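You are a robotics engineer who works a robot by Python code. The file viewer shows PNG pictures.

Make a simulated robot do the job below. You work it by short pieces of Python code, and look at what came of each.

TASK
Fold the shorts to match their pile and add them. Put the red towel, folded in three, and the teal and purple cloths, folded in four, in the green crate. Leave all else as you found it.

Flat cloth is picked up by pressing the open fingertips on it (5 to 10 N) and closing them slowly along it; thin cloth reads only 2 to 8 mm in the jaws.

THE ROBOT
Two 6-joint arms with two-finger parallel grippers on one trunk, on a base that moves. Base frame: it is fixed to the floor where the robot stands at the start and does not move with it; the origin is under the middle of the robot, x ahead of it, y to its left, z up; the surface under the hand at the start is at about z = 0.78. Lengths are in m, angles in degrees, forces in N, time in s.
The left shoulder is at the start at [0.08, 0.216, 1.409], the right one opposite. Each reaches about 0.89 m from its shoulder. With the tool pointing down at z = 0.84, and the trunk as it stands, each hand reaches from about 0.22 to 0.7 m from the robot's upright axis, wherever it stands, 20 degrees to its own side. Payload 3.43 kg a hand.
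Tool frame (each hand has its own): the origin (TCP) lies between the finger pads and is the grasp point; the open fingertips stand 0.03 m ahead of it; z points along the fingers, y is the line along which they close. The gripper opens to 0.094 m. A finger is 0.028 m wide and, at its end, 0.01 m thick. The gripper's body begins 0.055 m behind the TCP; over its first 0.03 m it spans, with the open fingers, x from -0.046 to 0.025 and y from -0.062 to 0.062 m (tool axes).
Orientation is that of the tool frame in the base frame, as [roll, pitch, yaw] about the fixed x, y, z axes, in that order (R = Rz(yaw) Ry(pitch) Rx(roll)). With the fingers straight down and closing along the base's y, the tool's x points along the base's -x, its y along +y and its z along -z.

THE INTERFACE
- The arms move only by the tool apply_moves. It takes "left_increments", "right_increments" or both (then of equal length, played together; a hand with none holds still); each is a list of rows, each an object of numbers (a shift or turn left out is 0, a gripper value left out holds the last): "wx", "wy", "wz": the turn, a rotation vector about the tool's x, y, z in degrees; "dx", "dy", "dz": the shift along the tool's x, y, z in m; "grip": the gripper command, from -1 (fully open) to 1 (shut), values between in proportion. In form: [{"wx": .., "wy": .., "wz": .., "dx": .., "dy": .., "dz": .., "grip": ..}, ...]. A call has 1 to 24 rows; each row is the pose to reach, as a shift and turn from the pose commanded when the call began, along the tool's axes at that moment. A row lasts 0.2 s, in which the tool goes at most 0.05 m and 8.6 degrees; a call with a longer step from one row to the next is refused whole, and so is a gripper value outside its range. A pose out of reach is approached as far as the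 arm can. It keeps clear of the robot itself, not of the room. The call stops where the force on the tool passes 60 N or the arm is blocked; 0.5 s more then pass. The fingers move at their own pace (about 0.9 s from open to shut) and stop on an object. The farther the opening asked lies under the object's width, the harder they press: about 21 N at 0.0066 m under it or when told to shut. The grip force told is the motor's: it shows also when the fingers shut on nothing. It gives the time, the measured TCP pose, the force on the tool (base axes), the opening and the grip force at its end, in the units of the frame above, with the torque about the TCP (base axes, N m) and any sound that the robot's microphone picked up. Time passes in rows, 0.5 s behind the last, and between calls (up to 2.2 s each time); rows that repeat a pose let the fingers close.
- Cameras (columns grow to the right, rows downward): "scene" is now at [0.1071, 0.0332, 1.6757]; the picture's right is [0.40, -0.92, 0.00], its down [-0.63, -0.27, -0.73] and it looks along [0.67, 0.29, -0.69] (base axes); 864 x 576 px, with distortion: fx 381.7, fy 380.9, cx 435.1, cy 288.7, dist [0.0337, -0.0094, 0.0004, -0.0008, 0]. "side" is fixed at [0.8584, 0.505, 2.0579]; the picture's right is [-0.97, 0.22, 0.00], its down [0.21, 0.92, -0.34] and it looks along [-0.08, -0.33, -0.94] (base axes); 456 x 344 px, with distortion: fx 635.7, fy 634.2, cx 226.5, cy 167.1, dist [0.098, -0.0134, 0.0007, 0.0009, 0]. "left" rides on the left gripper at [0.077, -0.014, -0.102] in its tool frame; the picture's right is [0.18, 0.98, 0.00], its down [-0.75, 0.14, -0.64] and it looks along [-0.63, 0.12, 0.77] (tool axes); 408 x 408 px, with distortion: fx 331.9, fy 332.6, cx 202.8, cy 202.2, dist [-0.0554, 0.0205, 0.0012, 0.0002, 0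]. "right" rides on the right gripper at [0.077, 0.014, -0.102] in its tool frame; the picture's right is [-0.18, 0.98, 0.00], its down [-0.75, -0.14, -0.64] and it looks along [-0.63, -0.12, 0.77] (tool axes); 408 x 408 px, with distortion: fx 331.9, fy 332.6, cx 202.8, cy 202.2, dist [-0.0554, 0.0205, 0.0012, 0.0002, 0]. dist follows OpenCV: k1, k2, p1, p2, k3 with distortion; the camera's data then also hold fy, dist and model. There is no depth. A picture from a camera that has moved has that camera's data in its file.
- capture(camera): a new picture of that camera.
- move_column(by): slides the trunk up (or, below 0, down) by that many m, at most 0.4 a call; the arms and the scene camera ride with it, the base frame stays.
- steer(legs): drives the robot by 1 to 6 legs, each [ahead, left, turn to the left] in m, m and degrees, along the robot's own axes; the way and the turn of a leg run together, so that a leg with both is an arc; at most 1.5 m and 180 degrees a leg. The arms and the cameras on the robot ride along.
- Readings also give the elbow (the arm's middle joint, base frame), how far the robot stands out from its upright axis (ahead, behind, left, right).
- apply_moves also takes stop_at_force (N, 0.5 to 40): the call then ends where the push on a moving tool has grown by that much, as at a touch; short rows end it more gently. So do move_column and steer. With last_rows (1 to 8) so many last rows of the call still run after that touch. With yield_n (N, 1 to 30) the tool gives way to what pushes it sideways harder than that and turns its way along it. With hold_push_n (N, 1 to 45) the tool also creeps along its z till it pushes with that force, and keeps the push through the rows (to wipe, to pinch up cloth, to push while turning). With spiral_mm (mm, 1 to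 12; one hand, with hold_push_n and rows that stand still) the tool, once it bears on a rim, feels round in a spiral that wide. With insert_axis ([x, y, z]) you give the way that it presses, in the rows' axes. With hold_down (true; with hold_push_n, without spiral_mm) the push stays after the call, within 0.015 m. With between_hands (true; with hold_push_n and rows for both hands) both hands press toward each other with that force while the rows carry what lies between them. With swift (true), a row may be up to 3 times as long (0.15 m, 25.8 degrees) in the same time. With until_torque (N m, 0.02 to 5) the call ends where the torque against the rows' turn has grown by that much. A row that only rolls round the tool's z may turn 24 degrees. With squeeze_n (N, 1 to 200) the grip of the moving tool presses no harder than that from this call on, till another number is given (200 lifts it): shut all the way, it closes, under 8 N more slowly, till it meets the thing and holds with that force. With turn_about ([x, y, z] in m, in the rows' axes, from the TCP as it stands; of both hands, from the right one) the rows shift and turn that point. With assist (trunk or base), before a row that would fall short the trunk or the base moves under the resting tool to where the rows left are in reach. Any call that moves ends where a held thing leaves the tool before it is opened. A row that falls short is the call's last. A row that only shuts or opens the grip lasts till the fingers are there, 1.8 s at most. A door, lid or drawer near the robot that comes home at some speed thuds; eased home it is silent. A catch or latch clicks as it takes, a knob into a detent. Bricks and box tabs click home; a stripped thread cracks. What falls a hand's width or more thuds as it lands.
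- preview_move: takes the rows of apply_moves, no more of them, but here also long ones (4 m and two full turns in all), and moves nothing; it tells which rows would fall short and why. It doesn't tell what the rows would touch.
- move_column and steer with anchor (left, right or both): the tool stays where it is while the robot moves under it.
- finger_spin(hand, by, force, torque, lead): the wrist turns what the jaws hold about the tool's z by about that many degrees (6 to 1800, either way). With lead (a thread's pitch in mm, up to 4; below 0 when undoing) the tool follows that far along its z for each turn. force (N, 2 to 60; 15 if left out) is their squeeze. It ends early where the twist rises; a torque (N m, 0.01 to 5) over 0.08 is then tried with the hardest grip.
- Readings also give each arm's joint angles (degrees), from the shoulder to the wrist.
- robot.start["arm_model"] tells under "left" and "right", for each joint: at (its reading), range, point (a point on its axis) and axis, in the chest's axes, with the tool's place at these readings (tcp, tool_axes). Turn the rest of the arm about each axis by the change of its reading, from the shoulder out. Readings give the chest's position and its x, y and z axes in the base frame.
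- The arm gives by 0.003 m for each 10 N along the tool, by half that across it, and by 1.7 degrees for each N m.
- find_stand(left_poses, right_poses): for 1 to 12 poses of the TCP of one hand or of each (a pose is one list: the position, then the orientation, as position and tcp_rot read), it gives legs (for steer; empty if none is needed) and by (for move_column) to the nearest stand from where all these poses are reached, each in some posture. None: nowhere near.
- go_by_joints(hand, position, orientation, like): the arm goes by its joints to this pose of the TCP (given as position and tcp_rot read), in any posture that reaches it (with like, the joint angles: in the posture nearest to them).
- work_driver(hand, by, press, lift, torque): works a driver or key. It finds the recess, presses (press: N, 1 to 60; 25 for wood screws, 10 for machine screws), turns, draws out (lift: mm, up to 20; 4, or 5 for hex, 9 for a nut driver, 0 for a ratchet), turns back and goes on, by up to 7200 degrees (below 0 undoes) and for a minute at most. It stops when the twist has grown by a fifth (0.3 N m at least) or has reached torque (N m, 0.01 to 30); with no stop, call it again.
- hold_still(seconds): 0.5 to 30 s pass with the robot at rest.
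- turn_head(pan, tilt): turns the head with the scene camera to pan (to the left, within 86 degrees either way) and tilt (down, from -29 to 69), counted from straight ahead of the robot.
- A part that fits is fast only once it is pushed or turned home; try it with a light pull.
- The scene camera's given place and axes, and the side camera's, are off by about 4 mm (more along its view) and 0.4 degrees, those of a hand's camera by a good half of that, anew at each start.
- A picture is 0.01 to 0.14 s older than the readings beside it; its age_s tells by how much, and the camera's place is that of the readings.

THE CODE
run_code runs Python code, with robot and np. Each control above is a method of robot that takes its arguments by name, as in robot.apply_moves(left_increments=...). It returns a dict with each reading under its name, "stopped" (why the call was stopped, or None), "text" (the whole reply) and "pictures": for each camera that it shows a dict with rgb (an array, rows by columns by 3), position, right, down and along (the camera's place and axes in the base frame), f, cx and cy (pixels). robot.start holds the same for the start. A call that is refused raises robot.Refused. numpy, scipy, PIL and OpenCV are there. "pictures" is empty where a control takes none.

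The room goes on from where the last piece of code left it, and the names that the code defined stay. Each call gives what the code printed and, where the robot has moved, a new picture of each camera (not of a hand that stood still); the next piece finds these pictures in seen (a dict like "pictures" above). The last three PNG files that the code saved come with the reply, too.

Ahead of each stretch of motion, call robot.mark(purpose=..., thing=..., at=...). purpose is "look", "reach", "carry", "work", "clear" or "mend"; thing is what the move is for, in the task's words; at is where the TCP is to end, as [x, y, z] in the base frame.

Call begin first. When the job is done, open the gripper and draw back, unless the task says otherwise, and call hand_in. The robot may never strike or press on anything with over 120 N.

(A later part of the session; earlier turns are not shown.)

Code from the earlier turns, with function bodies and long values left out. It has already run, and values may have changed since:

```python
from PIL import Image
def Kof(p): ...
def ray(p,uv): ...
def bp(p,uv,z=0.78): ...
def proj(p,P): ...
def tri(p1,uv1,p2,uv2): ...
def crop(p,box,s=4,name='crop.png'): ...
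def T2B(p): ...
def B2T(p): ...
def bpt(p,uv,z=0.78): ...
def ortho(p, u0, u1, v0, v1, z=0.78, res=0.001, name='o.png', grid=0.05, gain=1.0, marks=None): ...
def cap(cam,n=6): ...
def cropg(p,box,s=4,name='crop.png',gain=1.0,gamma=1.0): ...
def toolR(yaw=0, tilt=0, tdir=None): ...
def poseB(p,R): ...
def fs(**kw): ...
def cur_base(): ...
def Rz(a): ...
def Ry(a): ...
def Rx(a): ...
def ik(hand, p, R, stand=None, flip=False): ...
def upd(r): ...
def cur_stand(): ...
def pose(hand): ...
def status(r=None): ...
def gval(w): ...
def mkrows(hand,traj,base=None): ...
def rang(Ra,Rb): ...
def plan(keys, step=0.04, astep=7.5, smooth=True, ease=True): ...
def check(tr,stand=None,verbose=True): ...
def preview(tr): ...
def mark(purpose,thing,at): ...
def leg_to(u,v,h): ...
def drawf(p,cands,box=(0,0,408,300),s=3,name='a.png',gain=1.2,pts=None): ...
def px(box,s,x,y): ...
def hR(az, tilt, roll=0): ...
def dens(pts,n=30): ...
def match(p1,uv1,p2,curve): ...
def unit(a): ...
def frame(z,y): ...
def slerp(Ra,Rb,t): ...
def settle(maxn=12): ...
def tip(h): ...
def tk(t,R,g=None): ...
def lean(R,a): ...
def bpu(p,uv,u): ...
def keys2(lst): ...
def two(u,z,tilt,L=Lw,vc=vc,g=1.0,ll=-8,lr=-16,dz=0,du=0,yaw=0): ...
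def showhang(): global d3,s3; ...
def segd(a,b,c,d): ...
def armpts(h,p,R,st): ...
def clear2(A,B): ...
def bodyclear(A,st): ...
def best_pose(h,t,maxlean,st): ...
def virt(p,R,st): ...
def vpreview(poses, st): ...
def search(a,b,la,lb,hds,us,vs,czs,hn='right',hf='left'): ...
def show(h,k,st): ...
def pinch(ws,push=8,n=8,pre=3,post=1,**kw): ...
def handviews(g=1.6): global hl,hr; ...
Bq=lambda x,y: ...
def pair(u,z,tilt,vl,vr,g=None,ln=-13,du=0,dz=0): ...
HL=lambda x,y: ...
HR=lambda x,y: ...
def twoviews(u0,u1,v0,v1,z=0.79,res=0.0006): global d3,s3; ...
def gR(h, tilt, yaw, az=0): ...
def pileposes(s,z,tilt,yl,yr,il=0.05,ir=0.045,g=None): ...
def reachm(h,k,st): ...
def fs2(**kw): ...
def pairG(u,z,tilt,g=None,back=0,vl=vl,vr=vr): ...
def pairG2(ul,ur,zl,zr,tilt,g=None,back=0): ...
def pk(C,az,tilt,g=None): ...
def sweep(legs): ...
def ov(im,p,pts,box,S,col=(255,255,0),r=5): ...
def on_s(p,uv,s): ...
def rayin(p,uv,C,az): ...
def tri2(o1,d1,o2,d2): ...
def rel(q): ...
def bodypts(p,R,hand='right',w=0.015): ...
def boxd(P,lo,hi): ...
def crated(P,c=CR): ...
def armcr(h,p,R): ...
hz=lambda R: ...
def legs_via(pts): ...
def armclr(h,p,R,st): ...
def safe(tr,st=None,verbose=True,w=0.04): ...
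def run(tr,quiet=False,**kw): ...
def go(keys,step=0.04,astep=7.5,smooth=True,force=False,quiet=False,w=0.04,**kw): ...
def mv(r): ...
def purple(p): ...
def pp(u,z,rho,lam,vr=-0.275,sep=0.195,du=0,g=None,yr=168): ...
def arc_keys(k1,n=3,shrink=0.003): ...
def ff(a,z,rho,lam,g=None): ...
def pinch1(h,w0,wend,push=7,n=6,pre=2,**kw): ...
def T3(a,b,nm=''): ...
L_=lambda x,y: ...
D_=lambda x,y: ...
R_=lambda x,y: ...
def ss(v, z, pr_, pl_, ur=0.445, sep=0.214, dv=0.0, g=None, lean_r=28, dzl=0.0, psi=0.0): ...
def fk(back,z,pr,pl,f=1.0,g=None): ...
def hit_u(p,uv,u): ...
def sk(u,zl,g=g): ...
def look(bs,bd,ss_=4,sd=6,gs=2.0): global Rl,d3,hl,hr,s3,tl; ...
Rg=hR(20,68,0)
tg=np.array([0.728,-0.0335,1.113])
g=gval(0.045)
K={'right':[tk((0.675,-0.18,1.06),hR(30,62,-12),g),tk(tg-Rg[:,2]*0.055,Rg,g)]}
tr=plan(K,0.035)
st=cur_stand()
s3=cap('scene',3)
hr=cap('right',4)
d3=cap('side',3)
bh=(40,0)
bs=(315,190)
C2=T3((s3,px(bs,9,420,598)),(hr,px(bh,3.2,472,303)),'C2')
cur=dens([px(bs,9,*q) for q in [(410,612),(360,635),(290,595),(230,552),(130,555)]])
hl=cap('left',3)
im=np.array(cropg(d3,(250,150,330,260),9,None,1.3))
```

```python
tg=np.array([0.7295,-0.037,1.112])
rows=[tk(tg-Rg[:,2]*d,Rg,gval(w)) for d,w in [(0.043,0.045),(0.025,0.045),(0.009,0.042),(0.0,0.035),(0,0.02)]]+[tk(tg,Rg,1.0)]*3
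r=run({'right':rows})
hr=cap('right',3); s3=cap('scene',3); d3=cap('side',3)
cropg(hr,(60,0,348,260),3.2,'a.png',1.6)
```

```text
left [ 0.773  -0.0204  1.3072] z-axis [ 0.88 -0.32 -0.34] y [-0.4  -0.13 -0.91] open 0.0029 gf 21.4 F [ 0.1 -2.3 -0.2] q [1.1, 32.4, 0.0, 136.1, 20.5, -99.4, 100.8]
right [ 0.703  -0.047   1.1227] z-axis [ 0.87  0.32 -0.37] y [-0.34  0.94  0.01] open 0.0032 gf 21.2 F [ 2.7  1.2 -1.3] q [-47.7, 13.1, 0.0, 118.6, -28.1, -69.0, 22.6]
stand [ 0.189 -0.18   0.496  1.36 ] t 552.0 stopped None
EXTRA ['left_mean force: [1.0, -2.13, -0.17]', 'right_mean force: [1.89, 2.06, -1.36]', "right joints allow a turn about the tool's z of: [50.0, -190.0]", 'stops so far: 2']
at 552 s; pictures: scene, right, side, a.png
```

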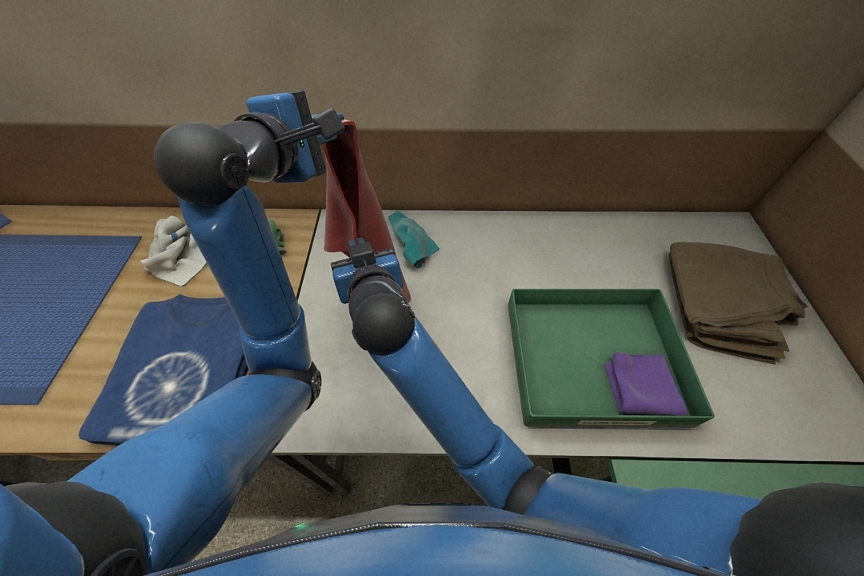

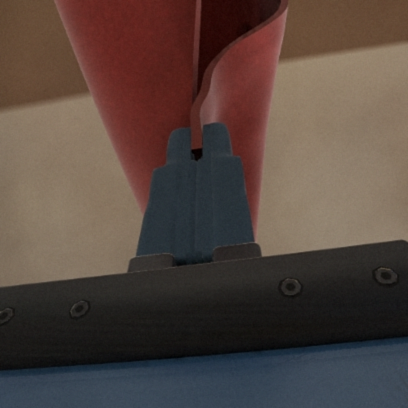

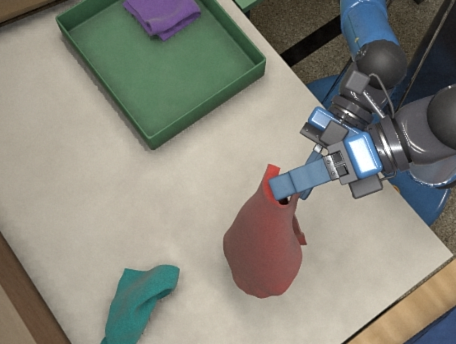

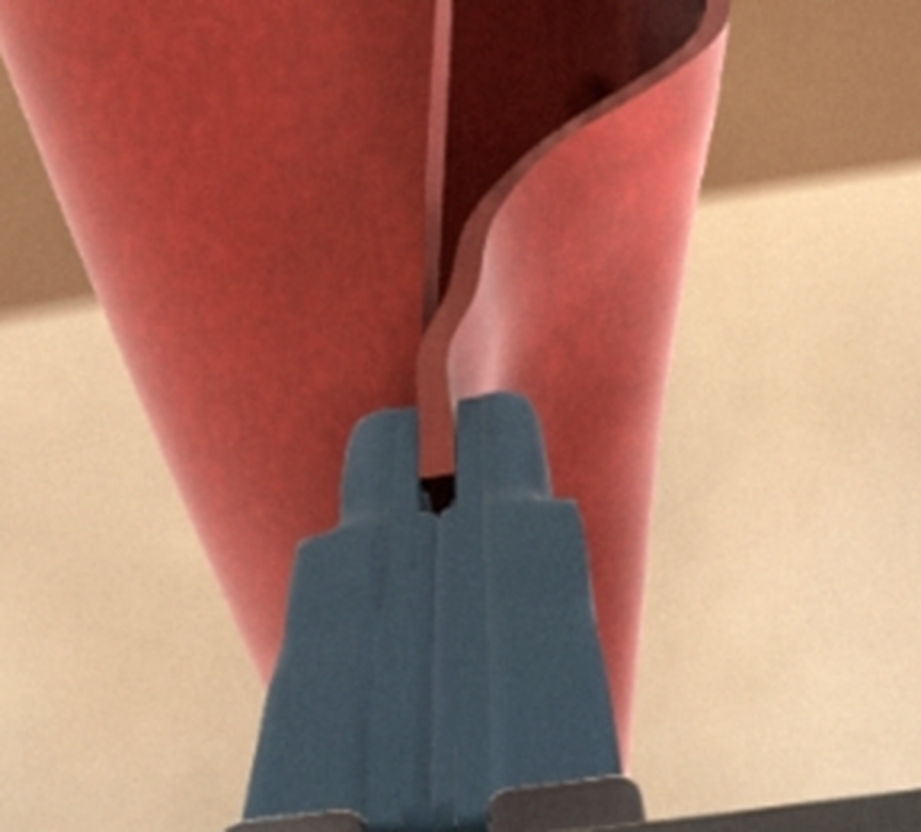

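```python
def RR(lam,lean=25): return Ry(-lam)@hR(90,lean,0)
def RL(lam,lean=25): return Ry(-lam)@hR(-90,lean,0)
def lbest(t,lam,st,q7=166,az=0):
    # left orientation with the finger leaning lam toward az, rolled as far as joint 7 allows
    best=None
    for ro in np.arange(100,260,1.0):
        k=tk(t,hR(az,lam,ro)); q=ik('left',k[0],k[1],st)[0]
        if 0<q[6]<=q7: best=(k,ro,q)
    return best
for st in [(0.19,-0.18,0.5,1.36),(0.05,-0.12,0,1.36),(0.02,-0.12,0,1.36)]:
    print(st)
    for u,z,lam in [(0.88,1.29,65),(0.78,1.22,60),(0.6,1.1,50),(0.41,0.95,30),(0.5,0.9,10),(0.57,0.8,0)]:
        if st[0]>0.1 and u<0.8: continue
        out=[]
        for az in (-30,0,30):
            k,ro,q=lbest((u,0.07,z),lam,st,az=az); a=reachm('left',k,st)
            out.append((az,ro,round(min(rang(k[1],RL(l)) for l in range(0,80,5))),round(a[0],2),round(a[1]),round(bodyclear(a[2],st),2)))
        k=tk((u,-0.12,z),RR(lam)); a=reachm('right',k,st)
        print(u,z,out,'R',round(a[0],2),round(a[1]),round(bodyclear(a[2],st),2),ik('right',k[0],k[1],st)[0].round(0))
```

```text
(0.19, -0.18, 0.5, 1.36)
0.88 1.29 [(-30, np.float64(185.0), 93, np.float64(0.23), 7, np.float64(0.45)), (0, np.float64(167.0), 103, np.float64(0.28), 7, np.float64(0.41)), (30, np.float64(150.0), 115, np.float64(0.25), 7, np.float64(0.38))] R 0.23 30 0.35 [-22.  42.   0. 110.   4. -85. -81.]
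(0.05, -0.12, 0, 1.36)
0.88 1.29 [(-30, np.float64(192.0), 87, np.float64(0.11), 6, np.float64(0.48)), (0, np.float64(164.0), 106, np.float64(0.14), 6, np.float64(0.44)), (30, np.float64(135.0), 128, np.float64(0.1), 7, np.float64(0.42))] R 0.11 46 0.42 [-12.  55.   0.  80.  15. -69. -91.]
0.78 1.22 [(-30, np.float64(188.0), 91, np.float64(0.2), 6, np.float64(0.42)), (0, np.float64(164.0), 106, np.float64(0.24), 6, np.float64(0.38)), (30, np.float64(140.0), 121, np.float64(0.19), 6, np.float64(0.37))] R 0.2 35 0.36 [-14.  38.   0. 103.  13. -80. -85.]
0.6 1.1 [(-30, np.float64(188.0), 93, np.float64(0.34), 7, np.float64(0.3)), (0, np.float64(163.0), 106, np.float64(0.37), 6, np.float64(0.27)), (30, np.float64(138.0), 118, np.float64(0.33), 6, np.float64(0.26))] R 0.33 16 0.25 [-21.  10.   0. 131.   9. -88. -77.]
0.41 0.95 [(-30, np.float64(199.0), 91, np.float64(0.41), 1, np.float64(0.2)), (0, np.float64(158.0), 110, np.float64(0.42), -1, np.float64(0.23)), (30, np.float64(121.0), 125, np.float64(0.4), 3, np.float64(0.23))] R 0.38 7 0.22 [-34. -19.   0. 140.   6. -82. -62.]
0.5 0.9 [(-30, np.float64(192.0), 104, np.float64(0.28), 3, np.float64(0.25)), (0, np.float64(161.0), 107, np.float64(0.28), 4, np.float64(0.24)), (30, np.float64(131.0), 110, np.float64(0.28), 2, np.float64(0.24))] R 0.25 17 0.24 [-19.   2.   0. 114.  21. -98. -67.]
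0.57 0.8 [(-30, np.float64(192.0), 106, np.float64(0.14), 7, np.float64(0.29)), (0, np.float64(162.0), 106, np.float64(0.14), 7, np.float64(0.29)), (30, np.float64(132.0), 106, np.float64(0.14), 7, np.float64(0.29))] R 0.11 27 0.28 [-15.  16.   0.  79.  24. -88. -74.]
(0.02, -0.12, 0, 1.36)
0.88 1.29 [(-30, np.float64(195.0), 84, np.float64(0.08), 6, np.float64(0.49)), (0, np.float64(164.0), 106, np.float64(0.11), 6, np.float64(0.45)), (30, np.float64(132.0), 130, np.float64(0.07), 6, np.float64(0.43))] R 0.08 51 0.43 [-11.  59.   0.  70.  17. -64. -93.]
0.78 1.22 [(-30, np.float64(190.0), 89, np.float64(0.17), 6, np.float64(0.43)), (0, np.float64(164.0), 106, np.float64(0.21), 6, np.float64(0.39)), (30, np.float64(138.0), 123, np.float64(0.16), 6, np.float64(0.38))] R 0.17 39 0.37 [-13.  42.   0.  96.  14. -76. -87.]
0.6 1.1 [(-30, np.float64(189.0), 93, np.float64(0.32), 6, np.float64(0.32)), (0, np.float64(163.0), 106, np.float64(0.34), 6, np.float64(0.28)), (30, np.float64(137.0), 119, np.float64(0.3), 7, np.float64(0.27))] R 0.31 21 0.26 [-19.  14.   0. 126.  10. -86. -78.]
0.41 0.95 [(-30, np.float64(197.0), 92, np.float64(0.39), 5, np.float64(0.2)), (0, np.float64(159.0), 109, np.float64(0.4), 3, np.float64(0.22)), (30, np.float64(124.0), 122, np.float64(0.38), 6, np.float64(0.23))] R 0.36 11 0.23 [-30. -15.   0. 136.   8. -84. -65.]
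0.5 0.9 [(-30, np.float64(192.0), 104, np.float64(0.25), 4, np.float64(0.26)), (0, np.float64(162.0), 106, np.float64(0.26), 5, np.float64(0.26)), (30, np.float64(131.0), 110, np.float64(0.25), 3, np.float64(0.26))] R 0.23 17 0.25 [-18.   7.   0. 109.  21. -98. -68.]
0.57 0.8 [(-30, np.float64(192.0), 106, np.float64(0.11), 7, np.float64(0.31)), (0, np.float64(162.0), 106, np.float64(0.11), 7, np.float64(0.31)), (30, np.float64(132.0), 106, np.float64(0.11), 7, np.float64(0.31))] R 0.09 28 0.3 [-14.  21.   0.  72.  24. -87. -76.]
at 552 s; pictures: none, as the robot has not moved
```

```python
SL=(0.05,-0.12,0,1.36)
print(sweep([leg_to(*SL[:3])]))
c=cur_stand()
def after(p,R,st):
    M=Rz(st[2]-c[2]); return M@(p-[c[0],c[1],0])+[st[0],st[1],0], M@R
print([after(tip(h),np.eye(3),SL)[0].round(3) for h in ('left','right')])
KK=[(tk((0.69,0.045,1.28),hR(-20,68,118)),tk((0.66,-0.085,1.15),hR(15,62,35))),
    (tk((0.71,0.045,1.23),hR(-20,66,135)),tk((0.74,-0.135,1.23),hR(0,50,70))),
    (tk((0.705,-0.005,1.16),hR(-20,66,150)),tk((0.80,-0.12,1.28),hR(-15,37,90)))]
for l,r_ in KK+[(tk((0.73,-0.12,1.09),hR(0,70,0)),KK[-1][1]),(tk((0.73,-0.12,1.09),hR(-20,70,0)),KK[-1][1]),(tk((0.61,0.0,1.13),hR(-20,70,0)),KK[-1][1])]:
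    a=reachm('left',l,SL); b=reachm('right',r_,SL)
    print(np.round([a[0],a[1],b[0],b[1]],2),'arm-arm %.3f'%clear2(a[2],b[2]),ik('left',l[0],l[1],SL)[0].round(0),ik('right',r_[0],r_[1],SL)[0].round(0))
```

```text
(array([0.095, 0.092, 0.276, 0.341]), array([ 0.05, -0.12,  0.  ]))
[array([0.662, 0.024, 1.297]), array([0.591, 0.018, 1.111])]
[ 0.33 16.87  0.29 25.04] arm-arm 0.196 [  4.  33.   0. 130.  22. -96. 111.] [-31.  20.   0. 122. -14. -81. -25.]
[ 0.3  21.75  0.21 13.73] arm-arm 0.191 [  3.  28.   0. 125.  21. -89. 125.] [ -25.   44.    0.  105.  -19. -101.  -57.]
[ 0.29 23.38  0.08  8.57] arm-arm 0.206 [ -4.  18.   0. 124.  15. -77. 140.] [ -25.   68.    0.   70.  -24. -106.  -63.]
[ 0.21 42.36  0.08  8.57] arm-arm 0.127 [-30.  18.   0. 105. -32. -60.  29.] [ -25.   68.    0.   70.  -24. -106.  -63.]
[ 0.23 38.27  0.08  8.57] arm-arm 0.179 [-20.  16.   0. 109.   0. -54.  -0.] [ -25.   68.    0.   70.  -24. -106.  -63.]
[0.37 8.21 0.08 8.57] arm-arm 0.242 [ -4.  -0.   0. 139.  16. -70. -11.] [ -25.   68.    0.   70.  -24. -106.  -63.]
at 552 s; pictures: none, as the robot has not moved
```

```python
mark('mend','red towel: pass it to the right hand, to take the left corner afresh',KK[-1][1][0])
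r=mv(robot.steer(legs=[leg_to(*SL[:3])])); print(cur_stand(),tip('left'),tip('right'))
r=go(keys2(KK),0.03,astep=7,w=0.004,quiet=True)
s_a=cap('scene',1)
g=gval(0.045)
r=mv(robot.apply_moves(left_increments=[dict(grip=g)]*2))
Rl_=pose('left')[1]; tl=tip('left')
r=go({'left':[tk(tl-Rl_[:,2]*0.05+[0,0.01,0],hR(-20,67,140),g),tk((0.62,0.01,1.135),hR(-20,70,0),g)]},0.035,astep=8.2,w=0.045)
cropg(s_a,(280,100,520,380),3.5,'c.png',1.8)
```

```text
(np.float64(0.047359020065200166), np.float64(-0.12020221802639071), np.float64(0.005918335546112985), np.float64(1.3602)) [0.65885119 0.02432461 1.29751976] [0.58902713 0.01726316 1.1119629 ]
left [0.5907 0.0232 1.1424] z-axis [ 0.88 -0.31 -0.37] y [0.34 0.94 0.01] open 0.0446 gf 0.1 F [-0.1 -4.  -0.8] q [-1.5, 1.9, 0.0, 137.8, 17.6, -73.0, -12.6]
right [ 0.7838 -0.1161  1.3031] z-axis [ 0.58 -0.16 -0.8 ] y [-0.77  0.21 -0.6 ] open 0.0031 gf 21.2 F [ 1.6 -0.8 -0.7] q [-25.2, 68.1, 0.0, 69.2, -23.8, -106.1, -62.7]
stand [ 0.049 -0.121 -0.007  1.36 ] t 565.8 stopped None
EXTRA ["left joints allow a turn about the tool's z of: [160.0, -180.0]", 'stops so far: 2']
at 566 s; pictures: scene, right, left, side, c.png
```

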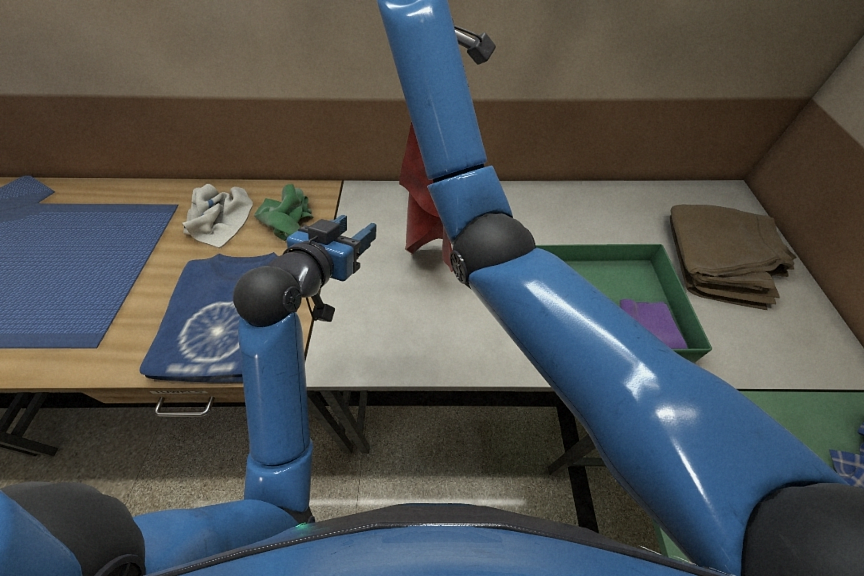

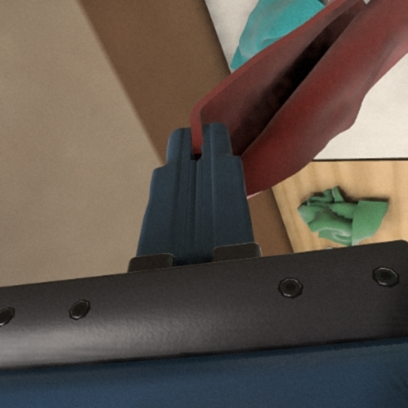

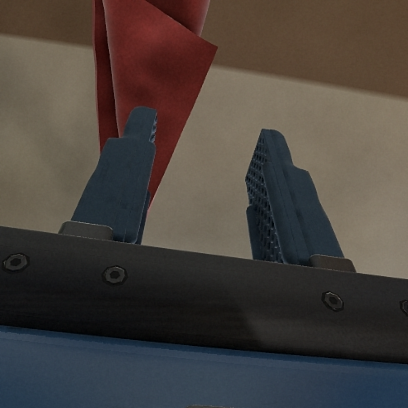

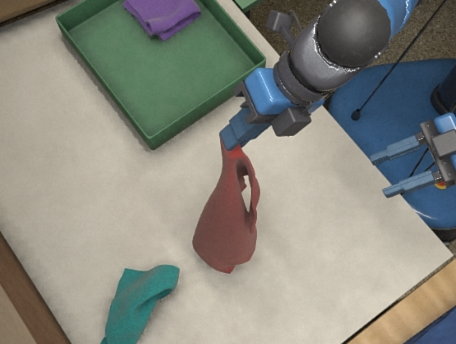

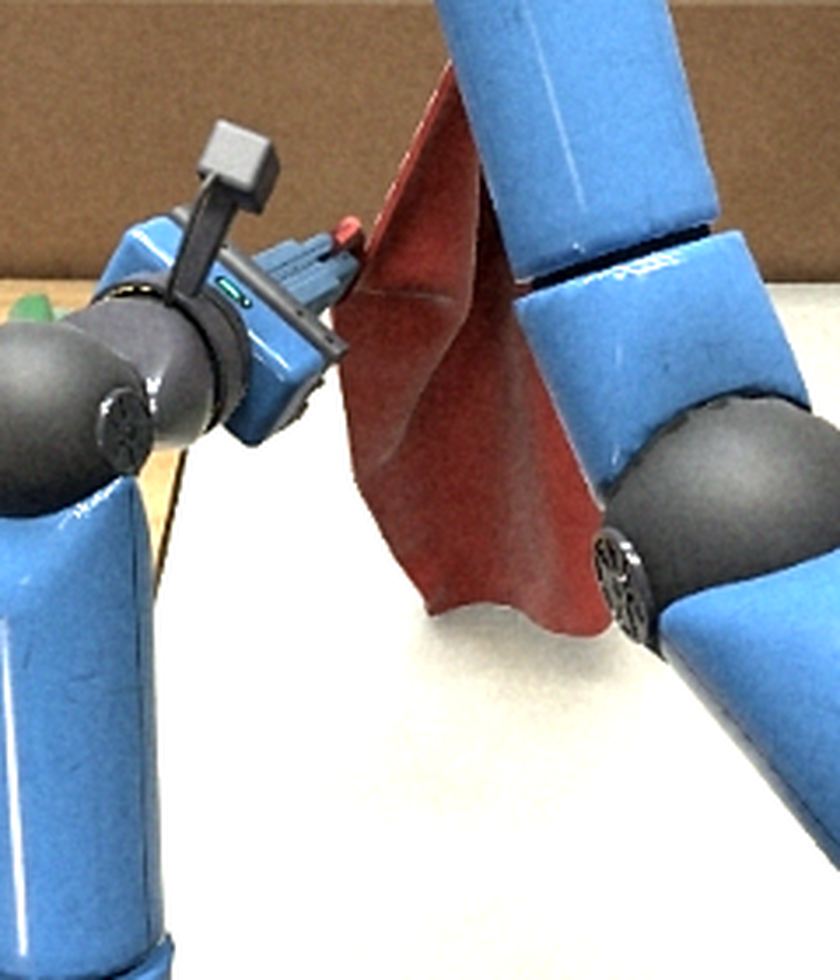

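```python
for i in range(8): robot.capture(camera='side')
look((330,90,510,330),(120,110,300,290))
```

```text
at 569 s; pictures: a.png, b.png, h.png
```

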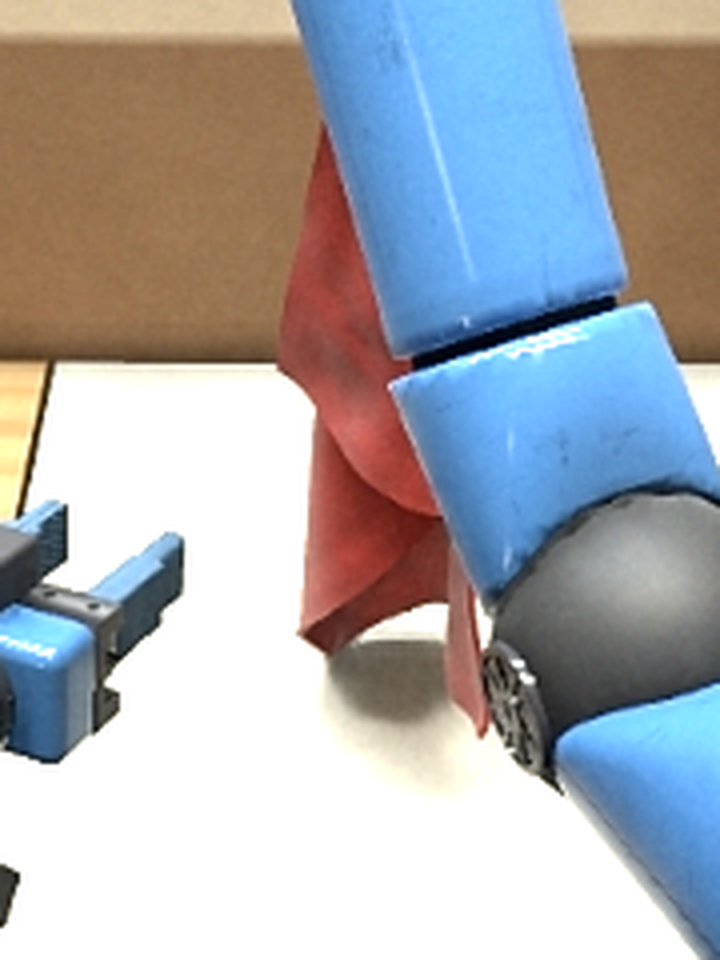

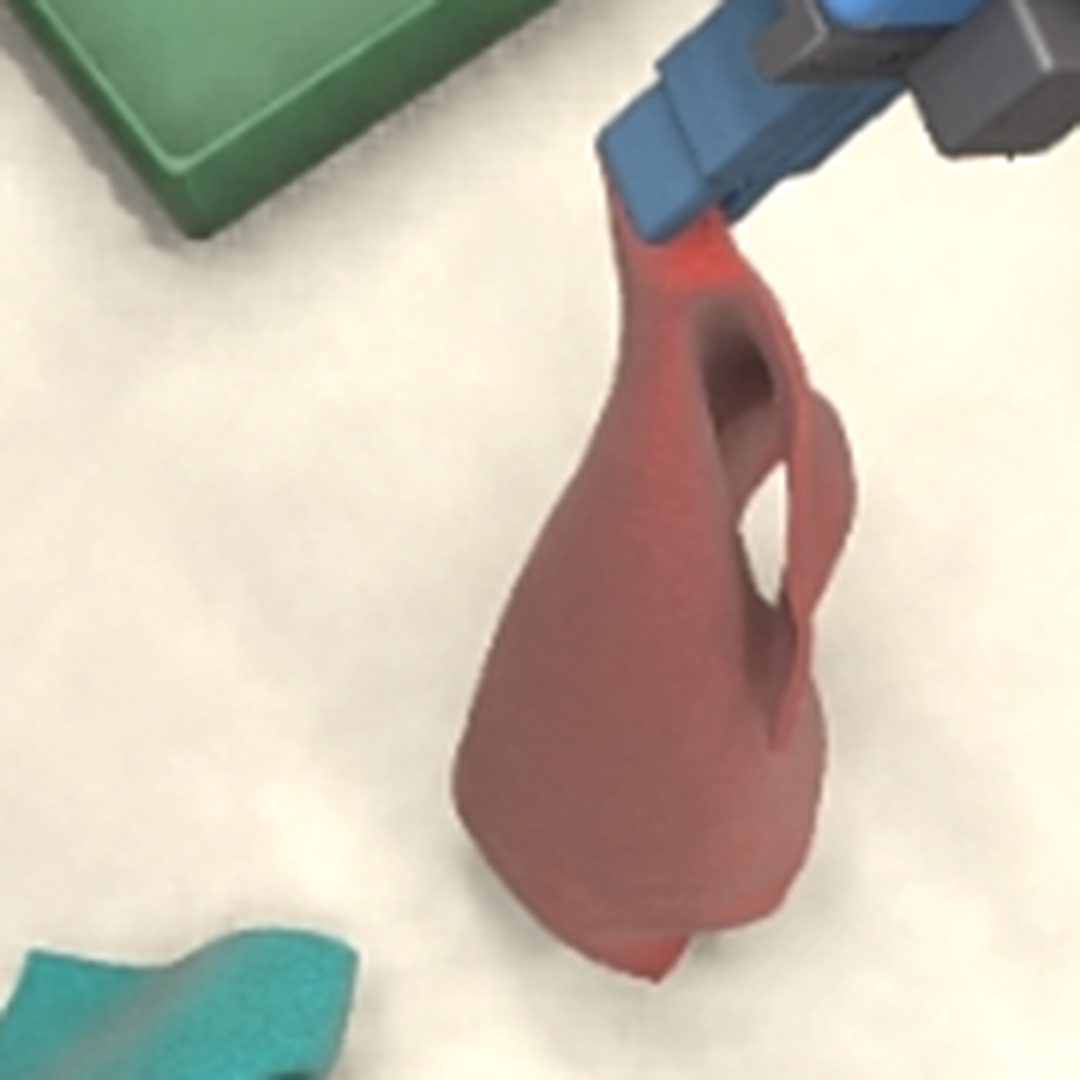

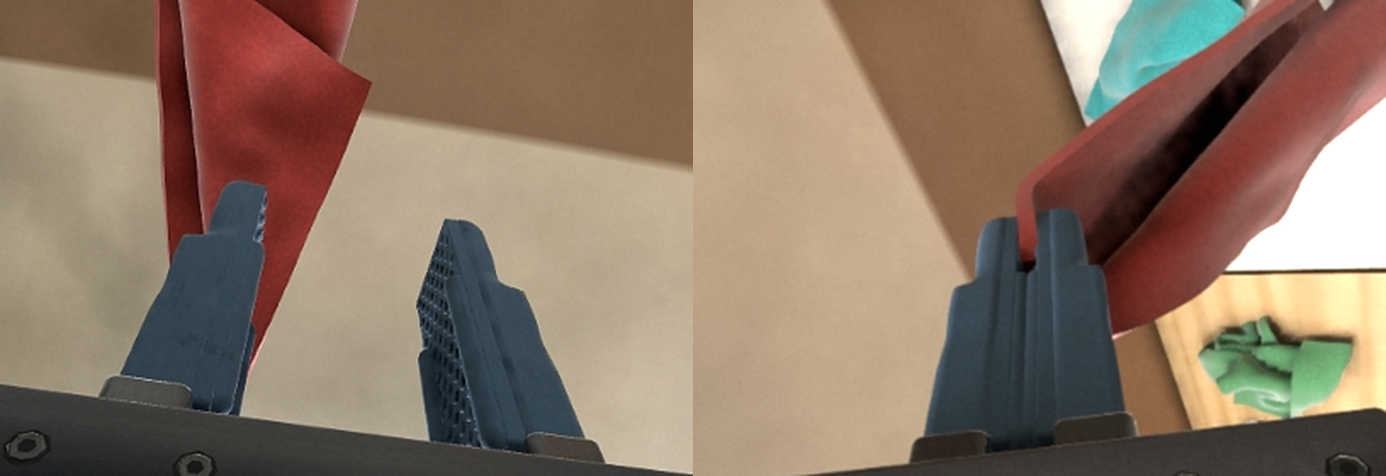

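```python
bs=(330,90); bd=(120,110); Rl=pose('right')[1]; tl=tip('right'); print(tl)
C1=T3((s3,px(bs,4,278,368)),(d3,px(bd,6,775,750)),'C1'); C1b=T3((hl,(372/1.7,82/1.7)),(d3,px(bd,6,775,750)),'C1 hand'); print(C1-tl,np.linalg.norm(C1-tl))
cur=dens([px(bd,6,*q) for q in [(775,750),(800,650),(800,560),(798,420),(780,330),(730,240)]])
for q in [(358,115),(330,185),(300,260),(270,335)]: print('short',match(hl,(q[0]/1.7,q[1]/1.7),d3,cur))
cur=dens([px(bd,6,*q) for q in [(780,745),(805,660),(815,610),(845,540),(857,480),(840,420),(810,390)]])
for q in [(345,64),(300,35),(255,3)]: print('long',match(hl,(q[0]/1.7,q[1]/1.7),d3,cur))
```

```text
[ 0.80113301 -0.12081245  1.2790781 ]
C1 [ 0.8164 -0.043   1.0643] 0.0037 in left tip frame [-0.0788  0.1333  0.1687]
C1 hand [ 0.8176 -0.0416  1.0644] 0.0063 in left tip frame [-0.0803  0.1326  0.1691]
[ 0.01529512  0.07785093 -0.21480301] 0.22898698885272187
short [([0.818, -0.043, 1.083], np.float64(0.0005))]
short [([0.807, -0.051, 1.126], np.float64(0.0007))]
short [([0.802, -0.061, 1.173], np.float64(0.0005))]
short [([0.797, -0.072, 1.224], np.float64(0.001))]
long [([0.805, -0.053, 1.058], np.float64(0.0001))]
long [([0.782, -0.073, 1.05], np.float64(0.0005))]
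long [([0.758, -0.089, 1.043], np.float64(0.0005))]
at 569 s; pictures: none, as the robot has not moved
```

```python
g=gval(0.045)
K={'right':[tk((0.785,-0.115,1.28),hR(30,37,90)),tk((0.76,-0.11,1.28),hR(72,37,90))],'left':[tk((0.615,0.01,1.11),hR(-35,75,0),g),tk((0.615,-0.005,1.085),hR(-50,80,0),g)]}
tr=plan(K,0.03,6); check(tr); print(safe(tr,w=0.045)); print(preview(tr)['text'])
mark('reach','red towel: the freed corner of its short edge',K['left'][-1][0])
r=go(K,0.03,astep=6,w=0.045)
```

```text
right rows 15 min margin 1.7 at 14 q [  -9.   68.    0.   68.   36. -113. -132.] max dq 5 elbow zmin 1.23
left rows 15 min margin 9.6 at 0 q [ -1.   1.   0. 137.  20. -72. -14.] max dq 4 elbow zmin 1.00
right arm-crate 0.406 arm-table 0.450 body-crate 0.488 finger-crate 0.470 body-table 0.530 umax 0.833
left arm-crate 0.569 arm-table 0.315 body-crate 0.447 finger-crate 0.405 body-table 0.229 umax 0.641
arm-arm 0.259 hand-hand 0.199
True
every row is in reach
every row is in reach
left [0.5956 0.0171 1.0907] z-axis [ 0.63 -0.75 -0.18] y [ 0.77  0.64 -0.01] open 0.0446 gf 0.1 F [-0.5 -1.5  0.9] q [12.9, 2.5, 0.0, 117.5, 66.8, -72.6, -53.3]
right [ 0.754  -0.1275  1.3045] z-axis [ 0.19  0.57 -0.8 ] y [-0.24 -0.76 -0.6 ] open 0.0031 gf 21.0 F [ 0.3 -4.1 -1.2] q [-8.9, 68.4, 0.0, 68.7, 35.7, -113.4, -131.8]
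stand [ 0.049 -0.121 -0.007  1.36 ] t 572.7 stopped None
EXTRA ["left joints allow a turn about the tool's z of: [110.0, -220.0]", "right joints allow a turn about the tool's z of: [300.0, -40.0]", 'stops so far: 2']
at 573 s; pictures: scene, right, left, side
```

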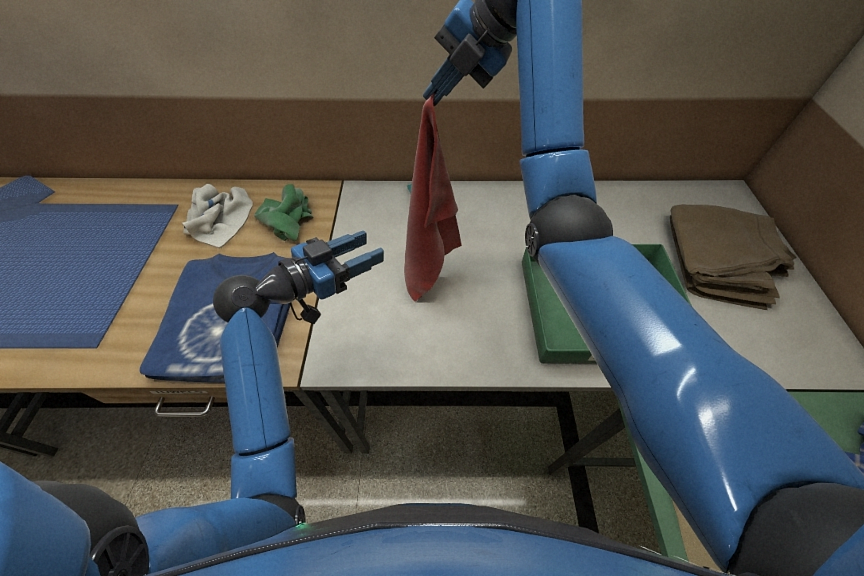

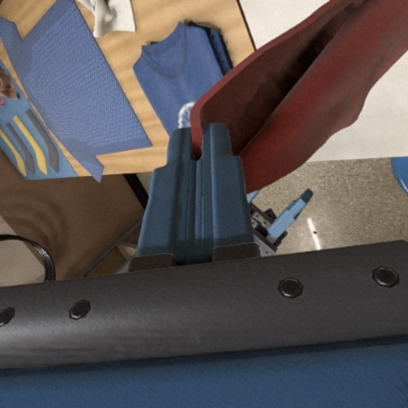

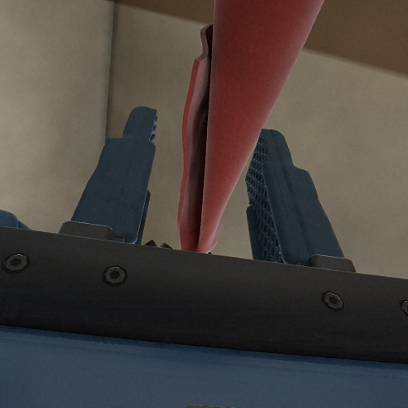

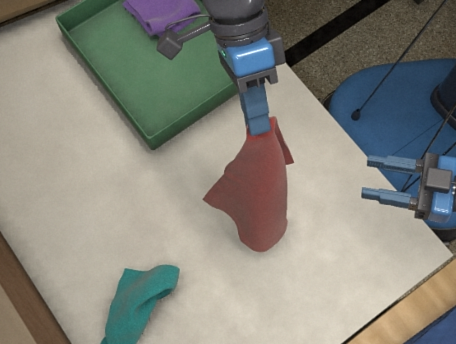

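```python
for i in range(10): robot.capture(camera='side')
look((330,90,510,330),(170,110,350,290))
```

```text
at 577 s; pictures: a.png, b.png, h.png
```

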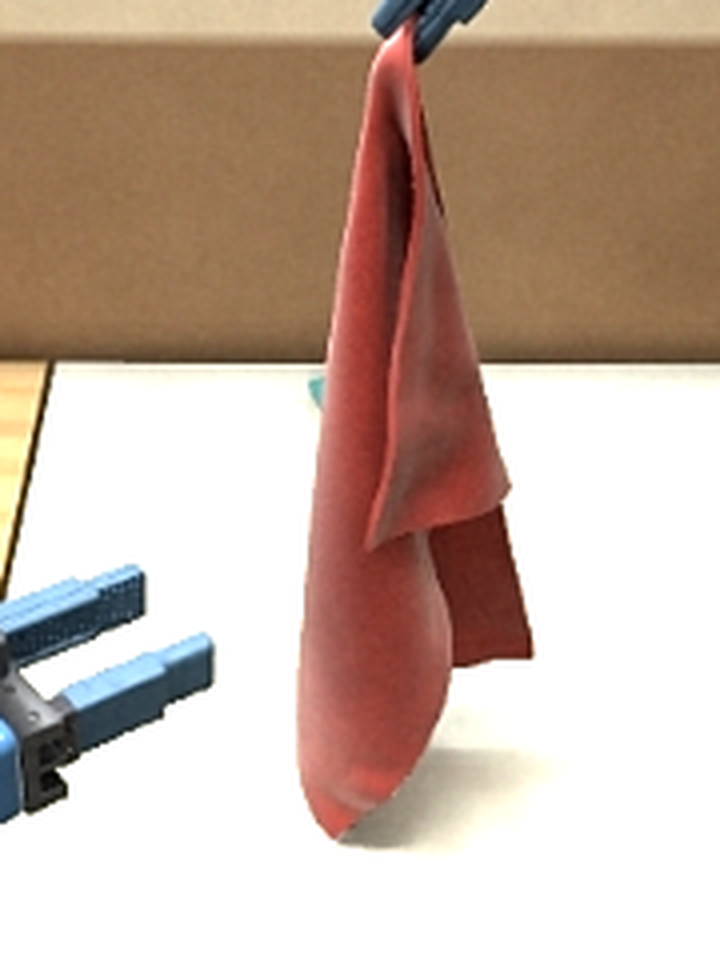

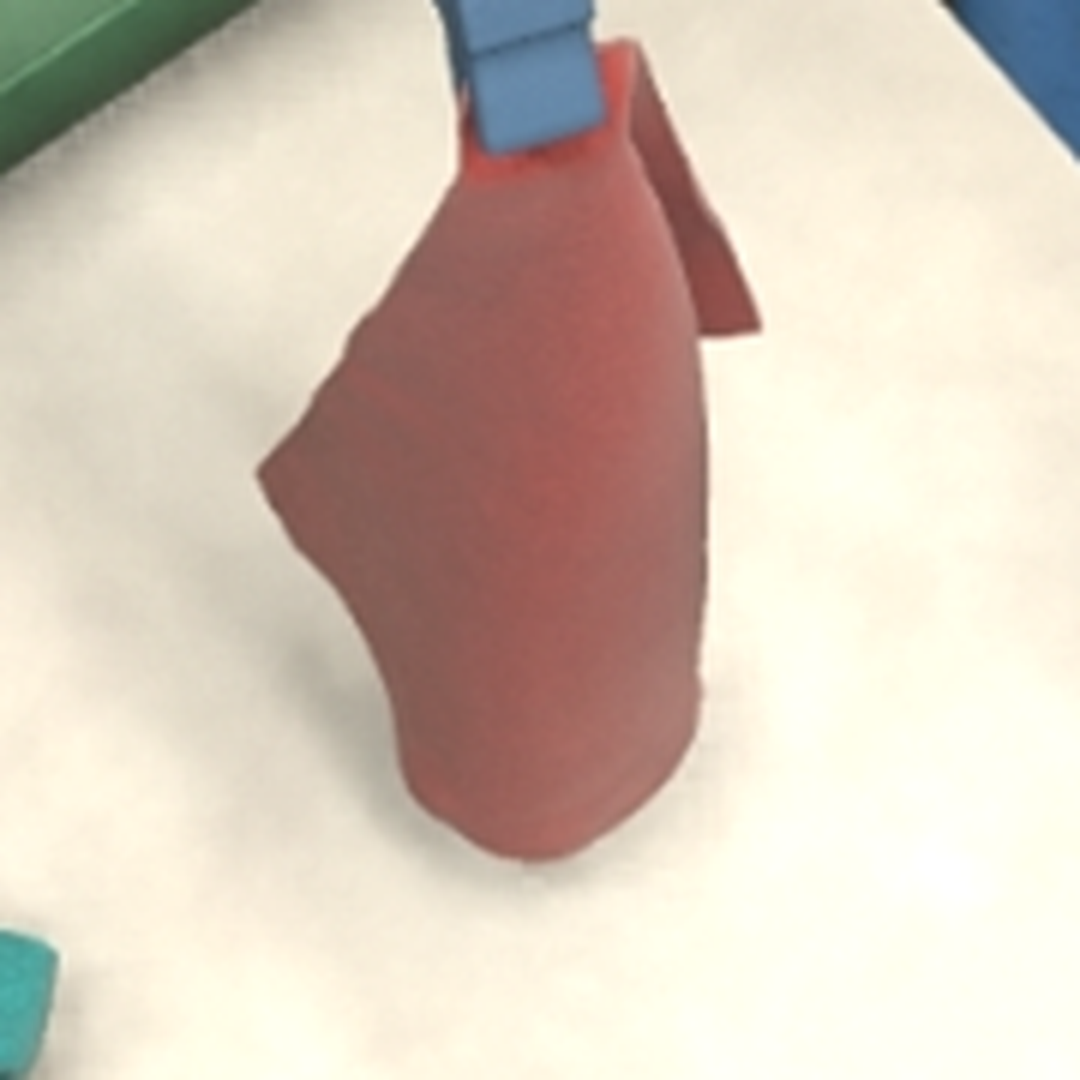

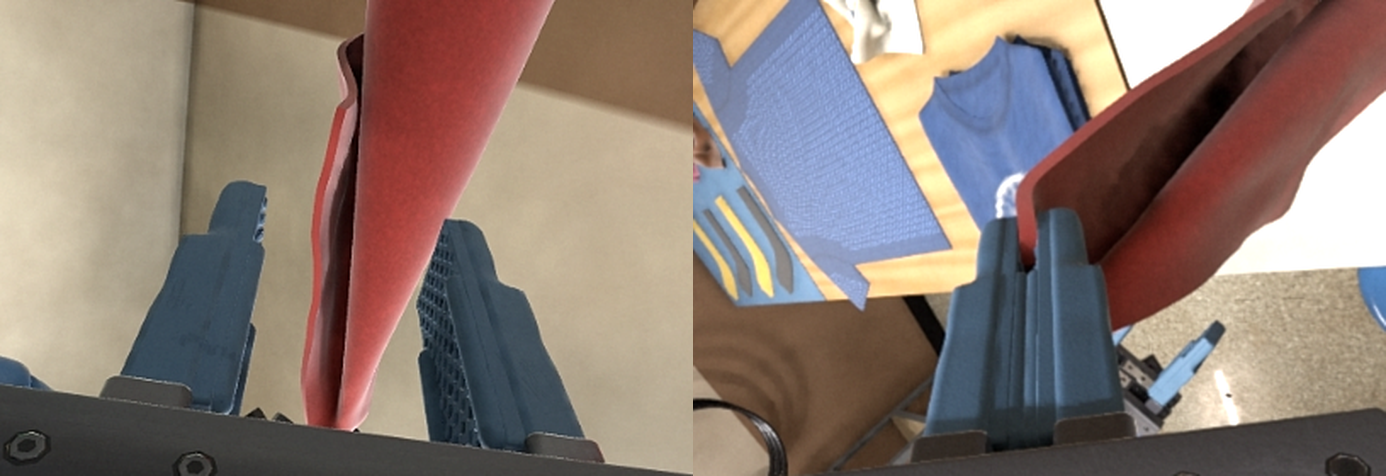

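```python
bs=(330,90); bd=(170,110); Rl=pose('left')[1]; tl=tip('left')
C1=T3((s3,px(bs,4,366,549)),(d3,px(bd,6,762,331)),'C1'); C1b=T3((hl,(344/1.7,108/1.7)),(s3,px(bs,4,366,549)),'C1 hand'); C1c=T3((hl,(344/1.7,108/1.7)),(d3,px(bd,6,762,331)),'C1 hand/side')
cur=dens([px(bs,4,*q) for q in [(368,548),(382,480),(392,400),(400,300),(415,200),(415,100)]])
for q in [(335,125),(325,165),(318,220),(313,300)]: print('short',match(hl,(q[0]/1.7,q[1]/1.7),s3,cur))
cur=dens([px(bs,4,*q) for q in [(368,549),(400,535),(440,522),(490,505),(511,487)]])
for q in [(352,95),(348,75),(341,55)]: print('long',match(hl,(q[0]/1.7,q[1]/1.7),s3,cur))
# lobe silhouettes at the corner's height
print('lobe left in scene',[bpt(s3,px(bs,4,x,y),1.075).round(3).tolist() for x,y in [(318,450),(312,500),(306,560)]])
print('lobe in side',[bpt(d3,px(bd,6,x,y),1.075).round(3).tolist() for x,y in [(697,330),(707,430),(705,560)]])
Rg=hR(-50,82,0); tg=C1b+np.array([0.64*0.022,-0.77*0.022,0.016])
drawf(hl,[(tk(tg,Rg)[0],Rg,0.03)],box=(120,0,340,200),s=5,name='a.png',gain=1.6,pts=[C1,C1b])
```

```text
C1 [ 0.6815 -0.0929  1.0645] 0.0022 in left tip frame [ 0.0014 -0.0047  0.1119]
C1 hand [ 0.6834 -0.0912  1.0632] 0.0019 in left tip frame [ 0.0027 -0.0022  0.112 ]
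C1 hand/side [ 0.6833 -0.0926  1.0646] 0.0039 in left tip frame [ 0.0011 -0.0032  0.1129]
short [([0.684, -0.094, 1.072], np.float64(0.0))]
short [([0.685, -0.097, 1.09], np.float64(0.0006))]
short [([0.691, -0.102, 1.118], np.float64(0.0003))]
short [([0.702, -0.108, 1.166], np.float64(0.0004))]
long [([0.688, -0.092, 1.058], np.float64(0.0012))]
long [([0.704, -0.114, 1.053], np.float64(0.0002))]
long [([0.725, -0.143, 1.047], np.float64(0.0))]
lobe left in scene [[0.74, -0.067, 1.075], [0.704, -0.065, 1.075], [0.664, -0.064, 1.075]]
lobe in side [[0.699, -0.102, 1.075], [0.715, -0.078, 1.075], [0.738, -0.049, 1.075]]
at 577 s; pictures: a.png
```

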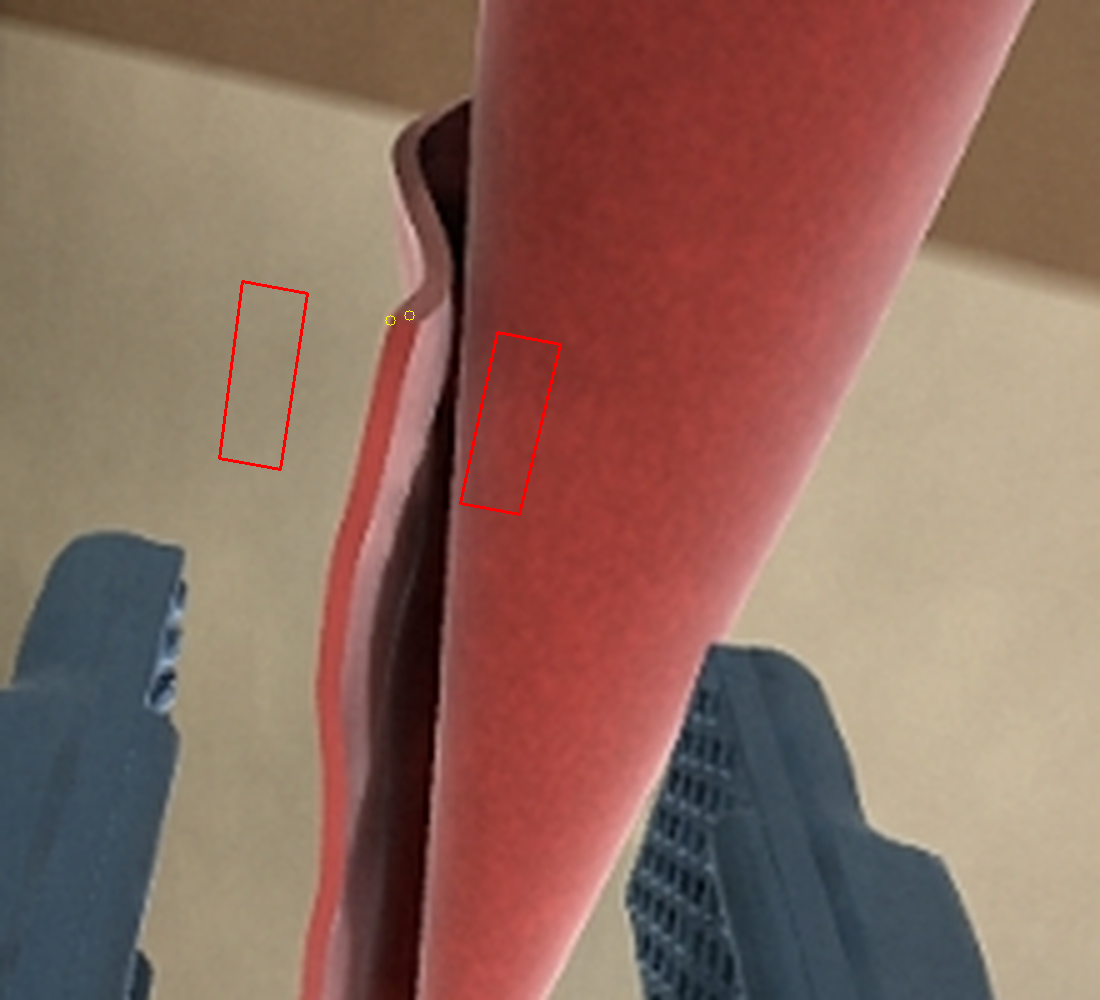

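```python
Rg=hR(-54,89,0); tg=np.array([0.6925,-0.1165,1.078]); g=gval(0.032)
mark('reach','red towel: the freed corner of its short edge',tk(tg,Rg)[0])
r=go({'left':[tk(tg-Rg[:,2]*0.036,Rg,g)]},0.03,w=0.032)
hl=cap('left',4); s3=cap('scene',3)
drawf(hl,[(tk(tg,Rg)[0],Rg,0.032)],box=(100,0,340,220),s=4.5,name='a.png',gain=1.6,pts=[C1,C1b]); cropg(s3,(370,180,470,270),9,'b.png',2.0)
```

```text
left [ 0.6543 -0.0635  1.0794] z-axis [ 0.59 -0.81 -0.02] y [0.81 0.59 0.01] open 0.0317 gf 0.1 F [-0.  -3.1 -0.4] q [1.1, 9.2, 0.0, 101.1, 75.1, -58.0, -65.6]
right [ 0.754  -0.1271  1.3042] z-axis [ 0.19  0.57 -0.8 ] y [-0.24 -0.76 -0.6 ] open 0.0031 gf 20.7 F [-0.4 -3.  -1.1] q [-8.9, 68.3, 0.0, 68.8, 35.7, -113.4, -131.7]
stand [ 0.049 -0.121 -0.002  1.36 ] t 577.9 stopped None
EXTRA ["left joints allow a turn about the tool's z of: [100.0, -230.0]", 'stops so far: 2']
at 578 s; pictures: scene, left, side, a.png, b.png
```

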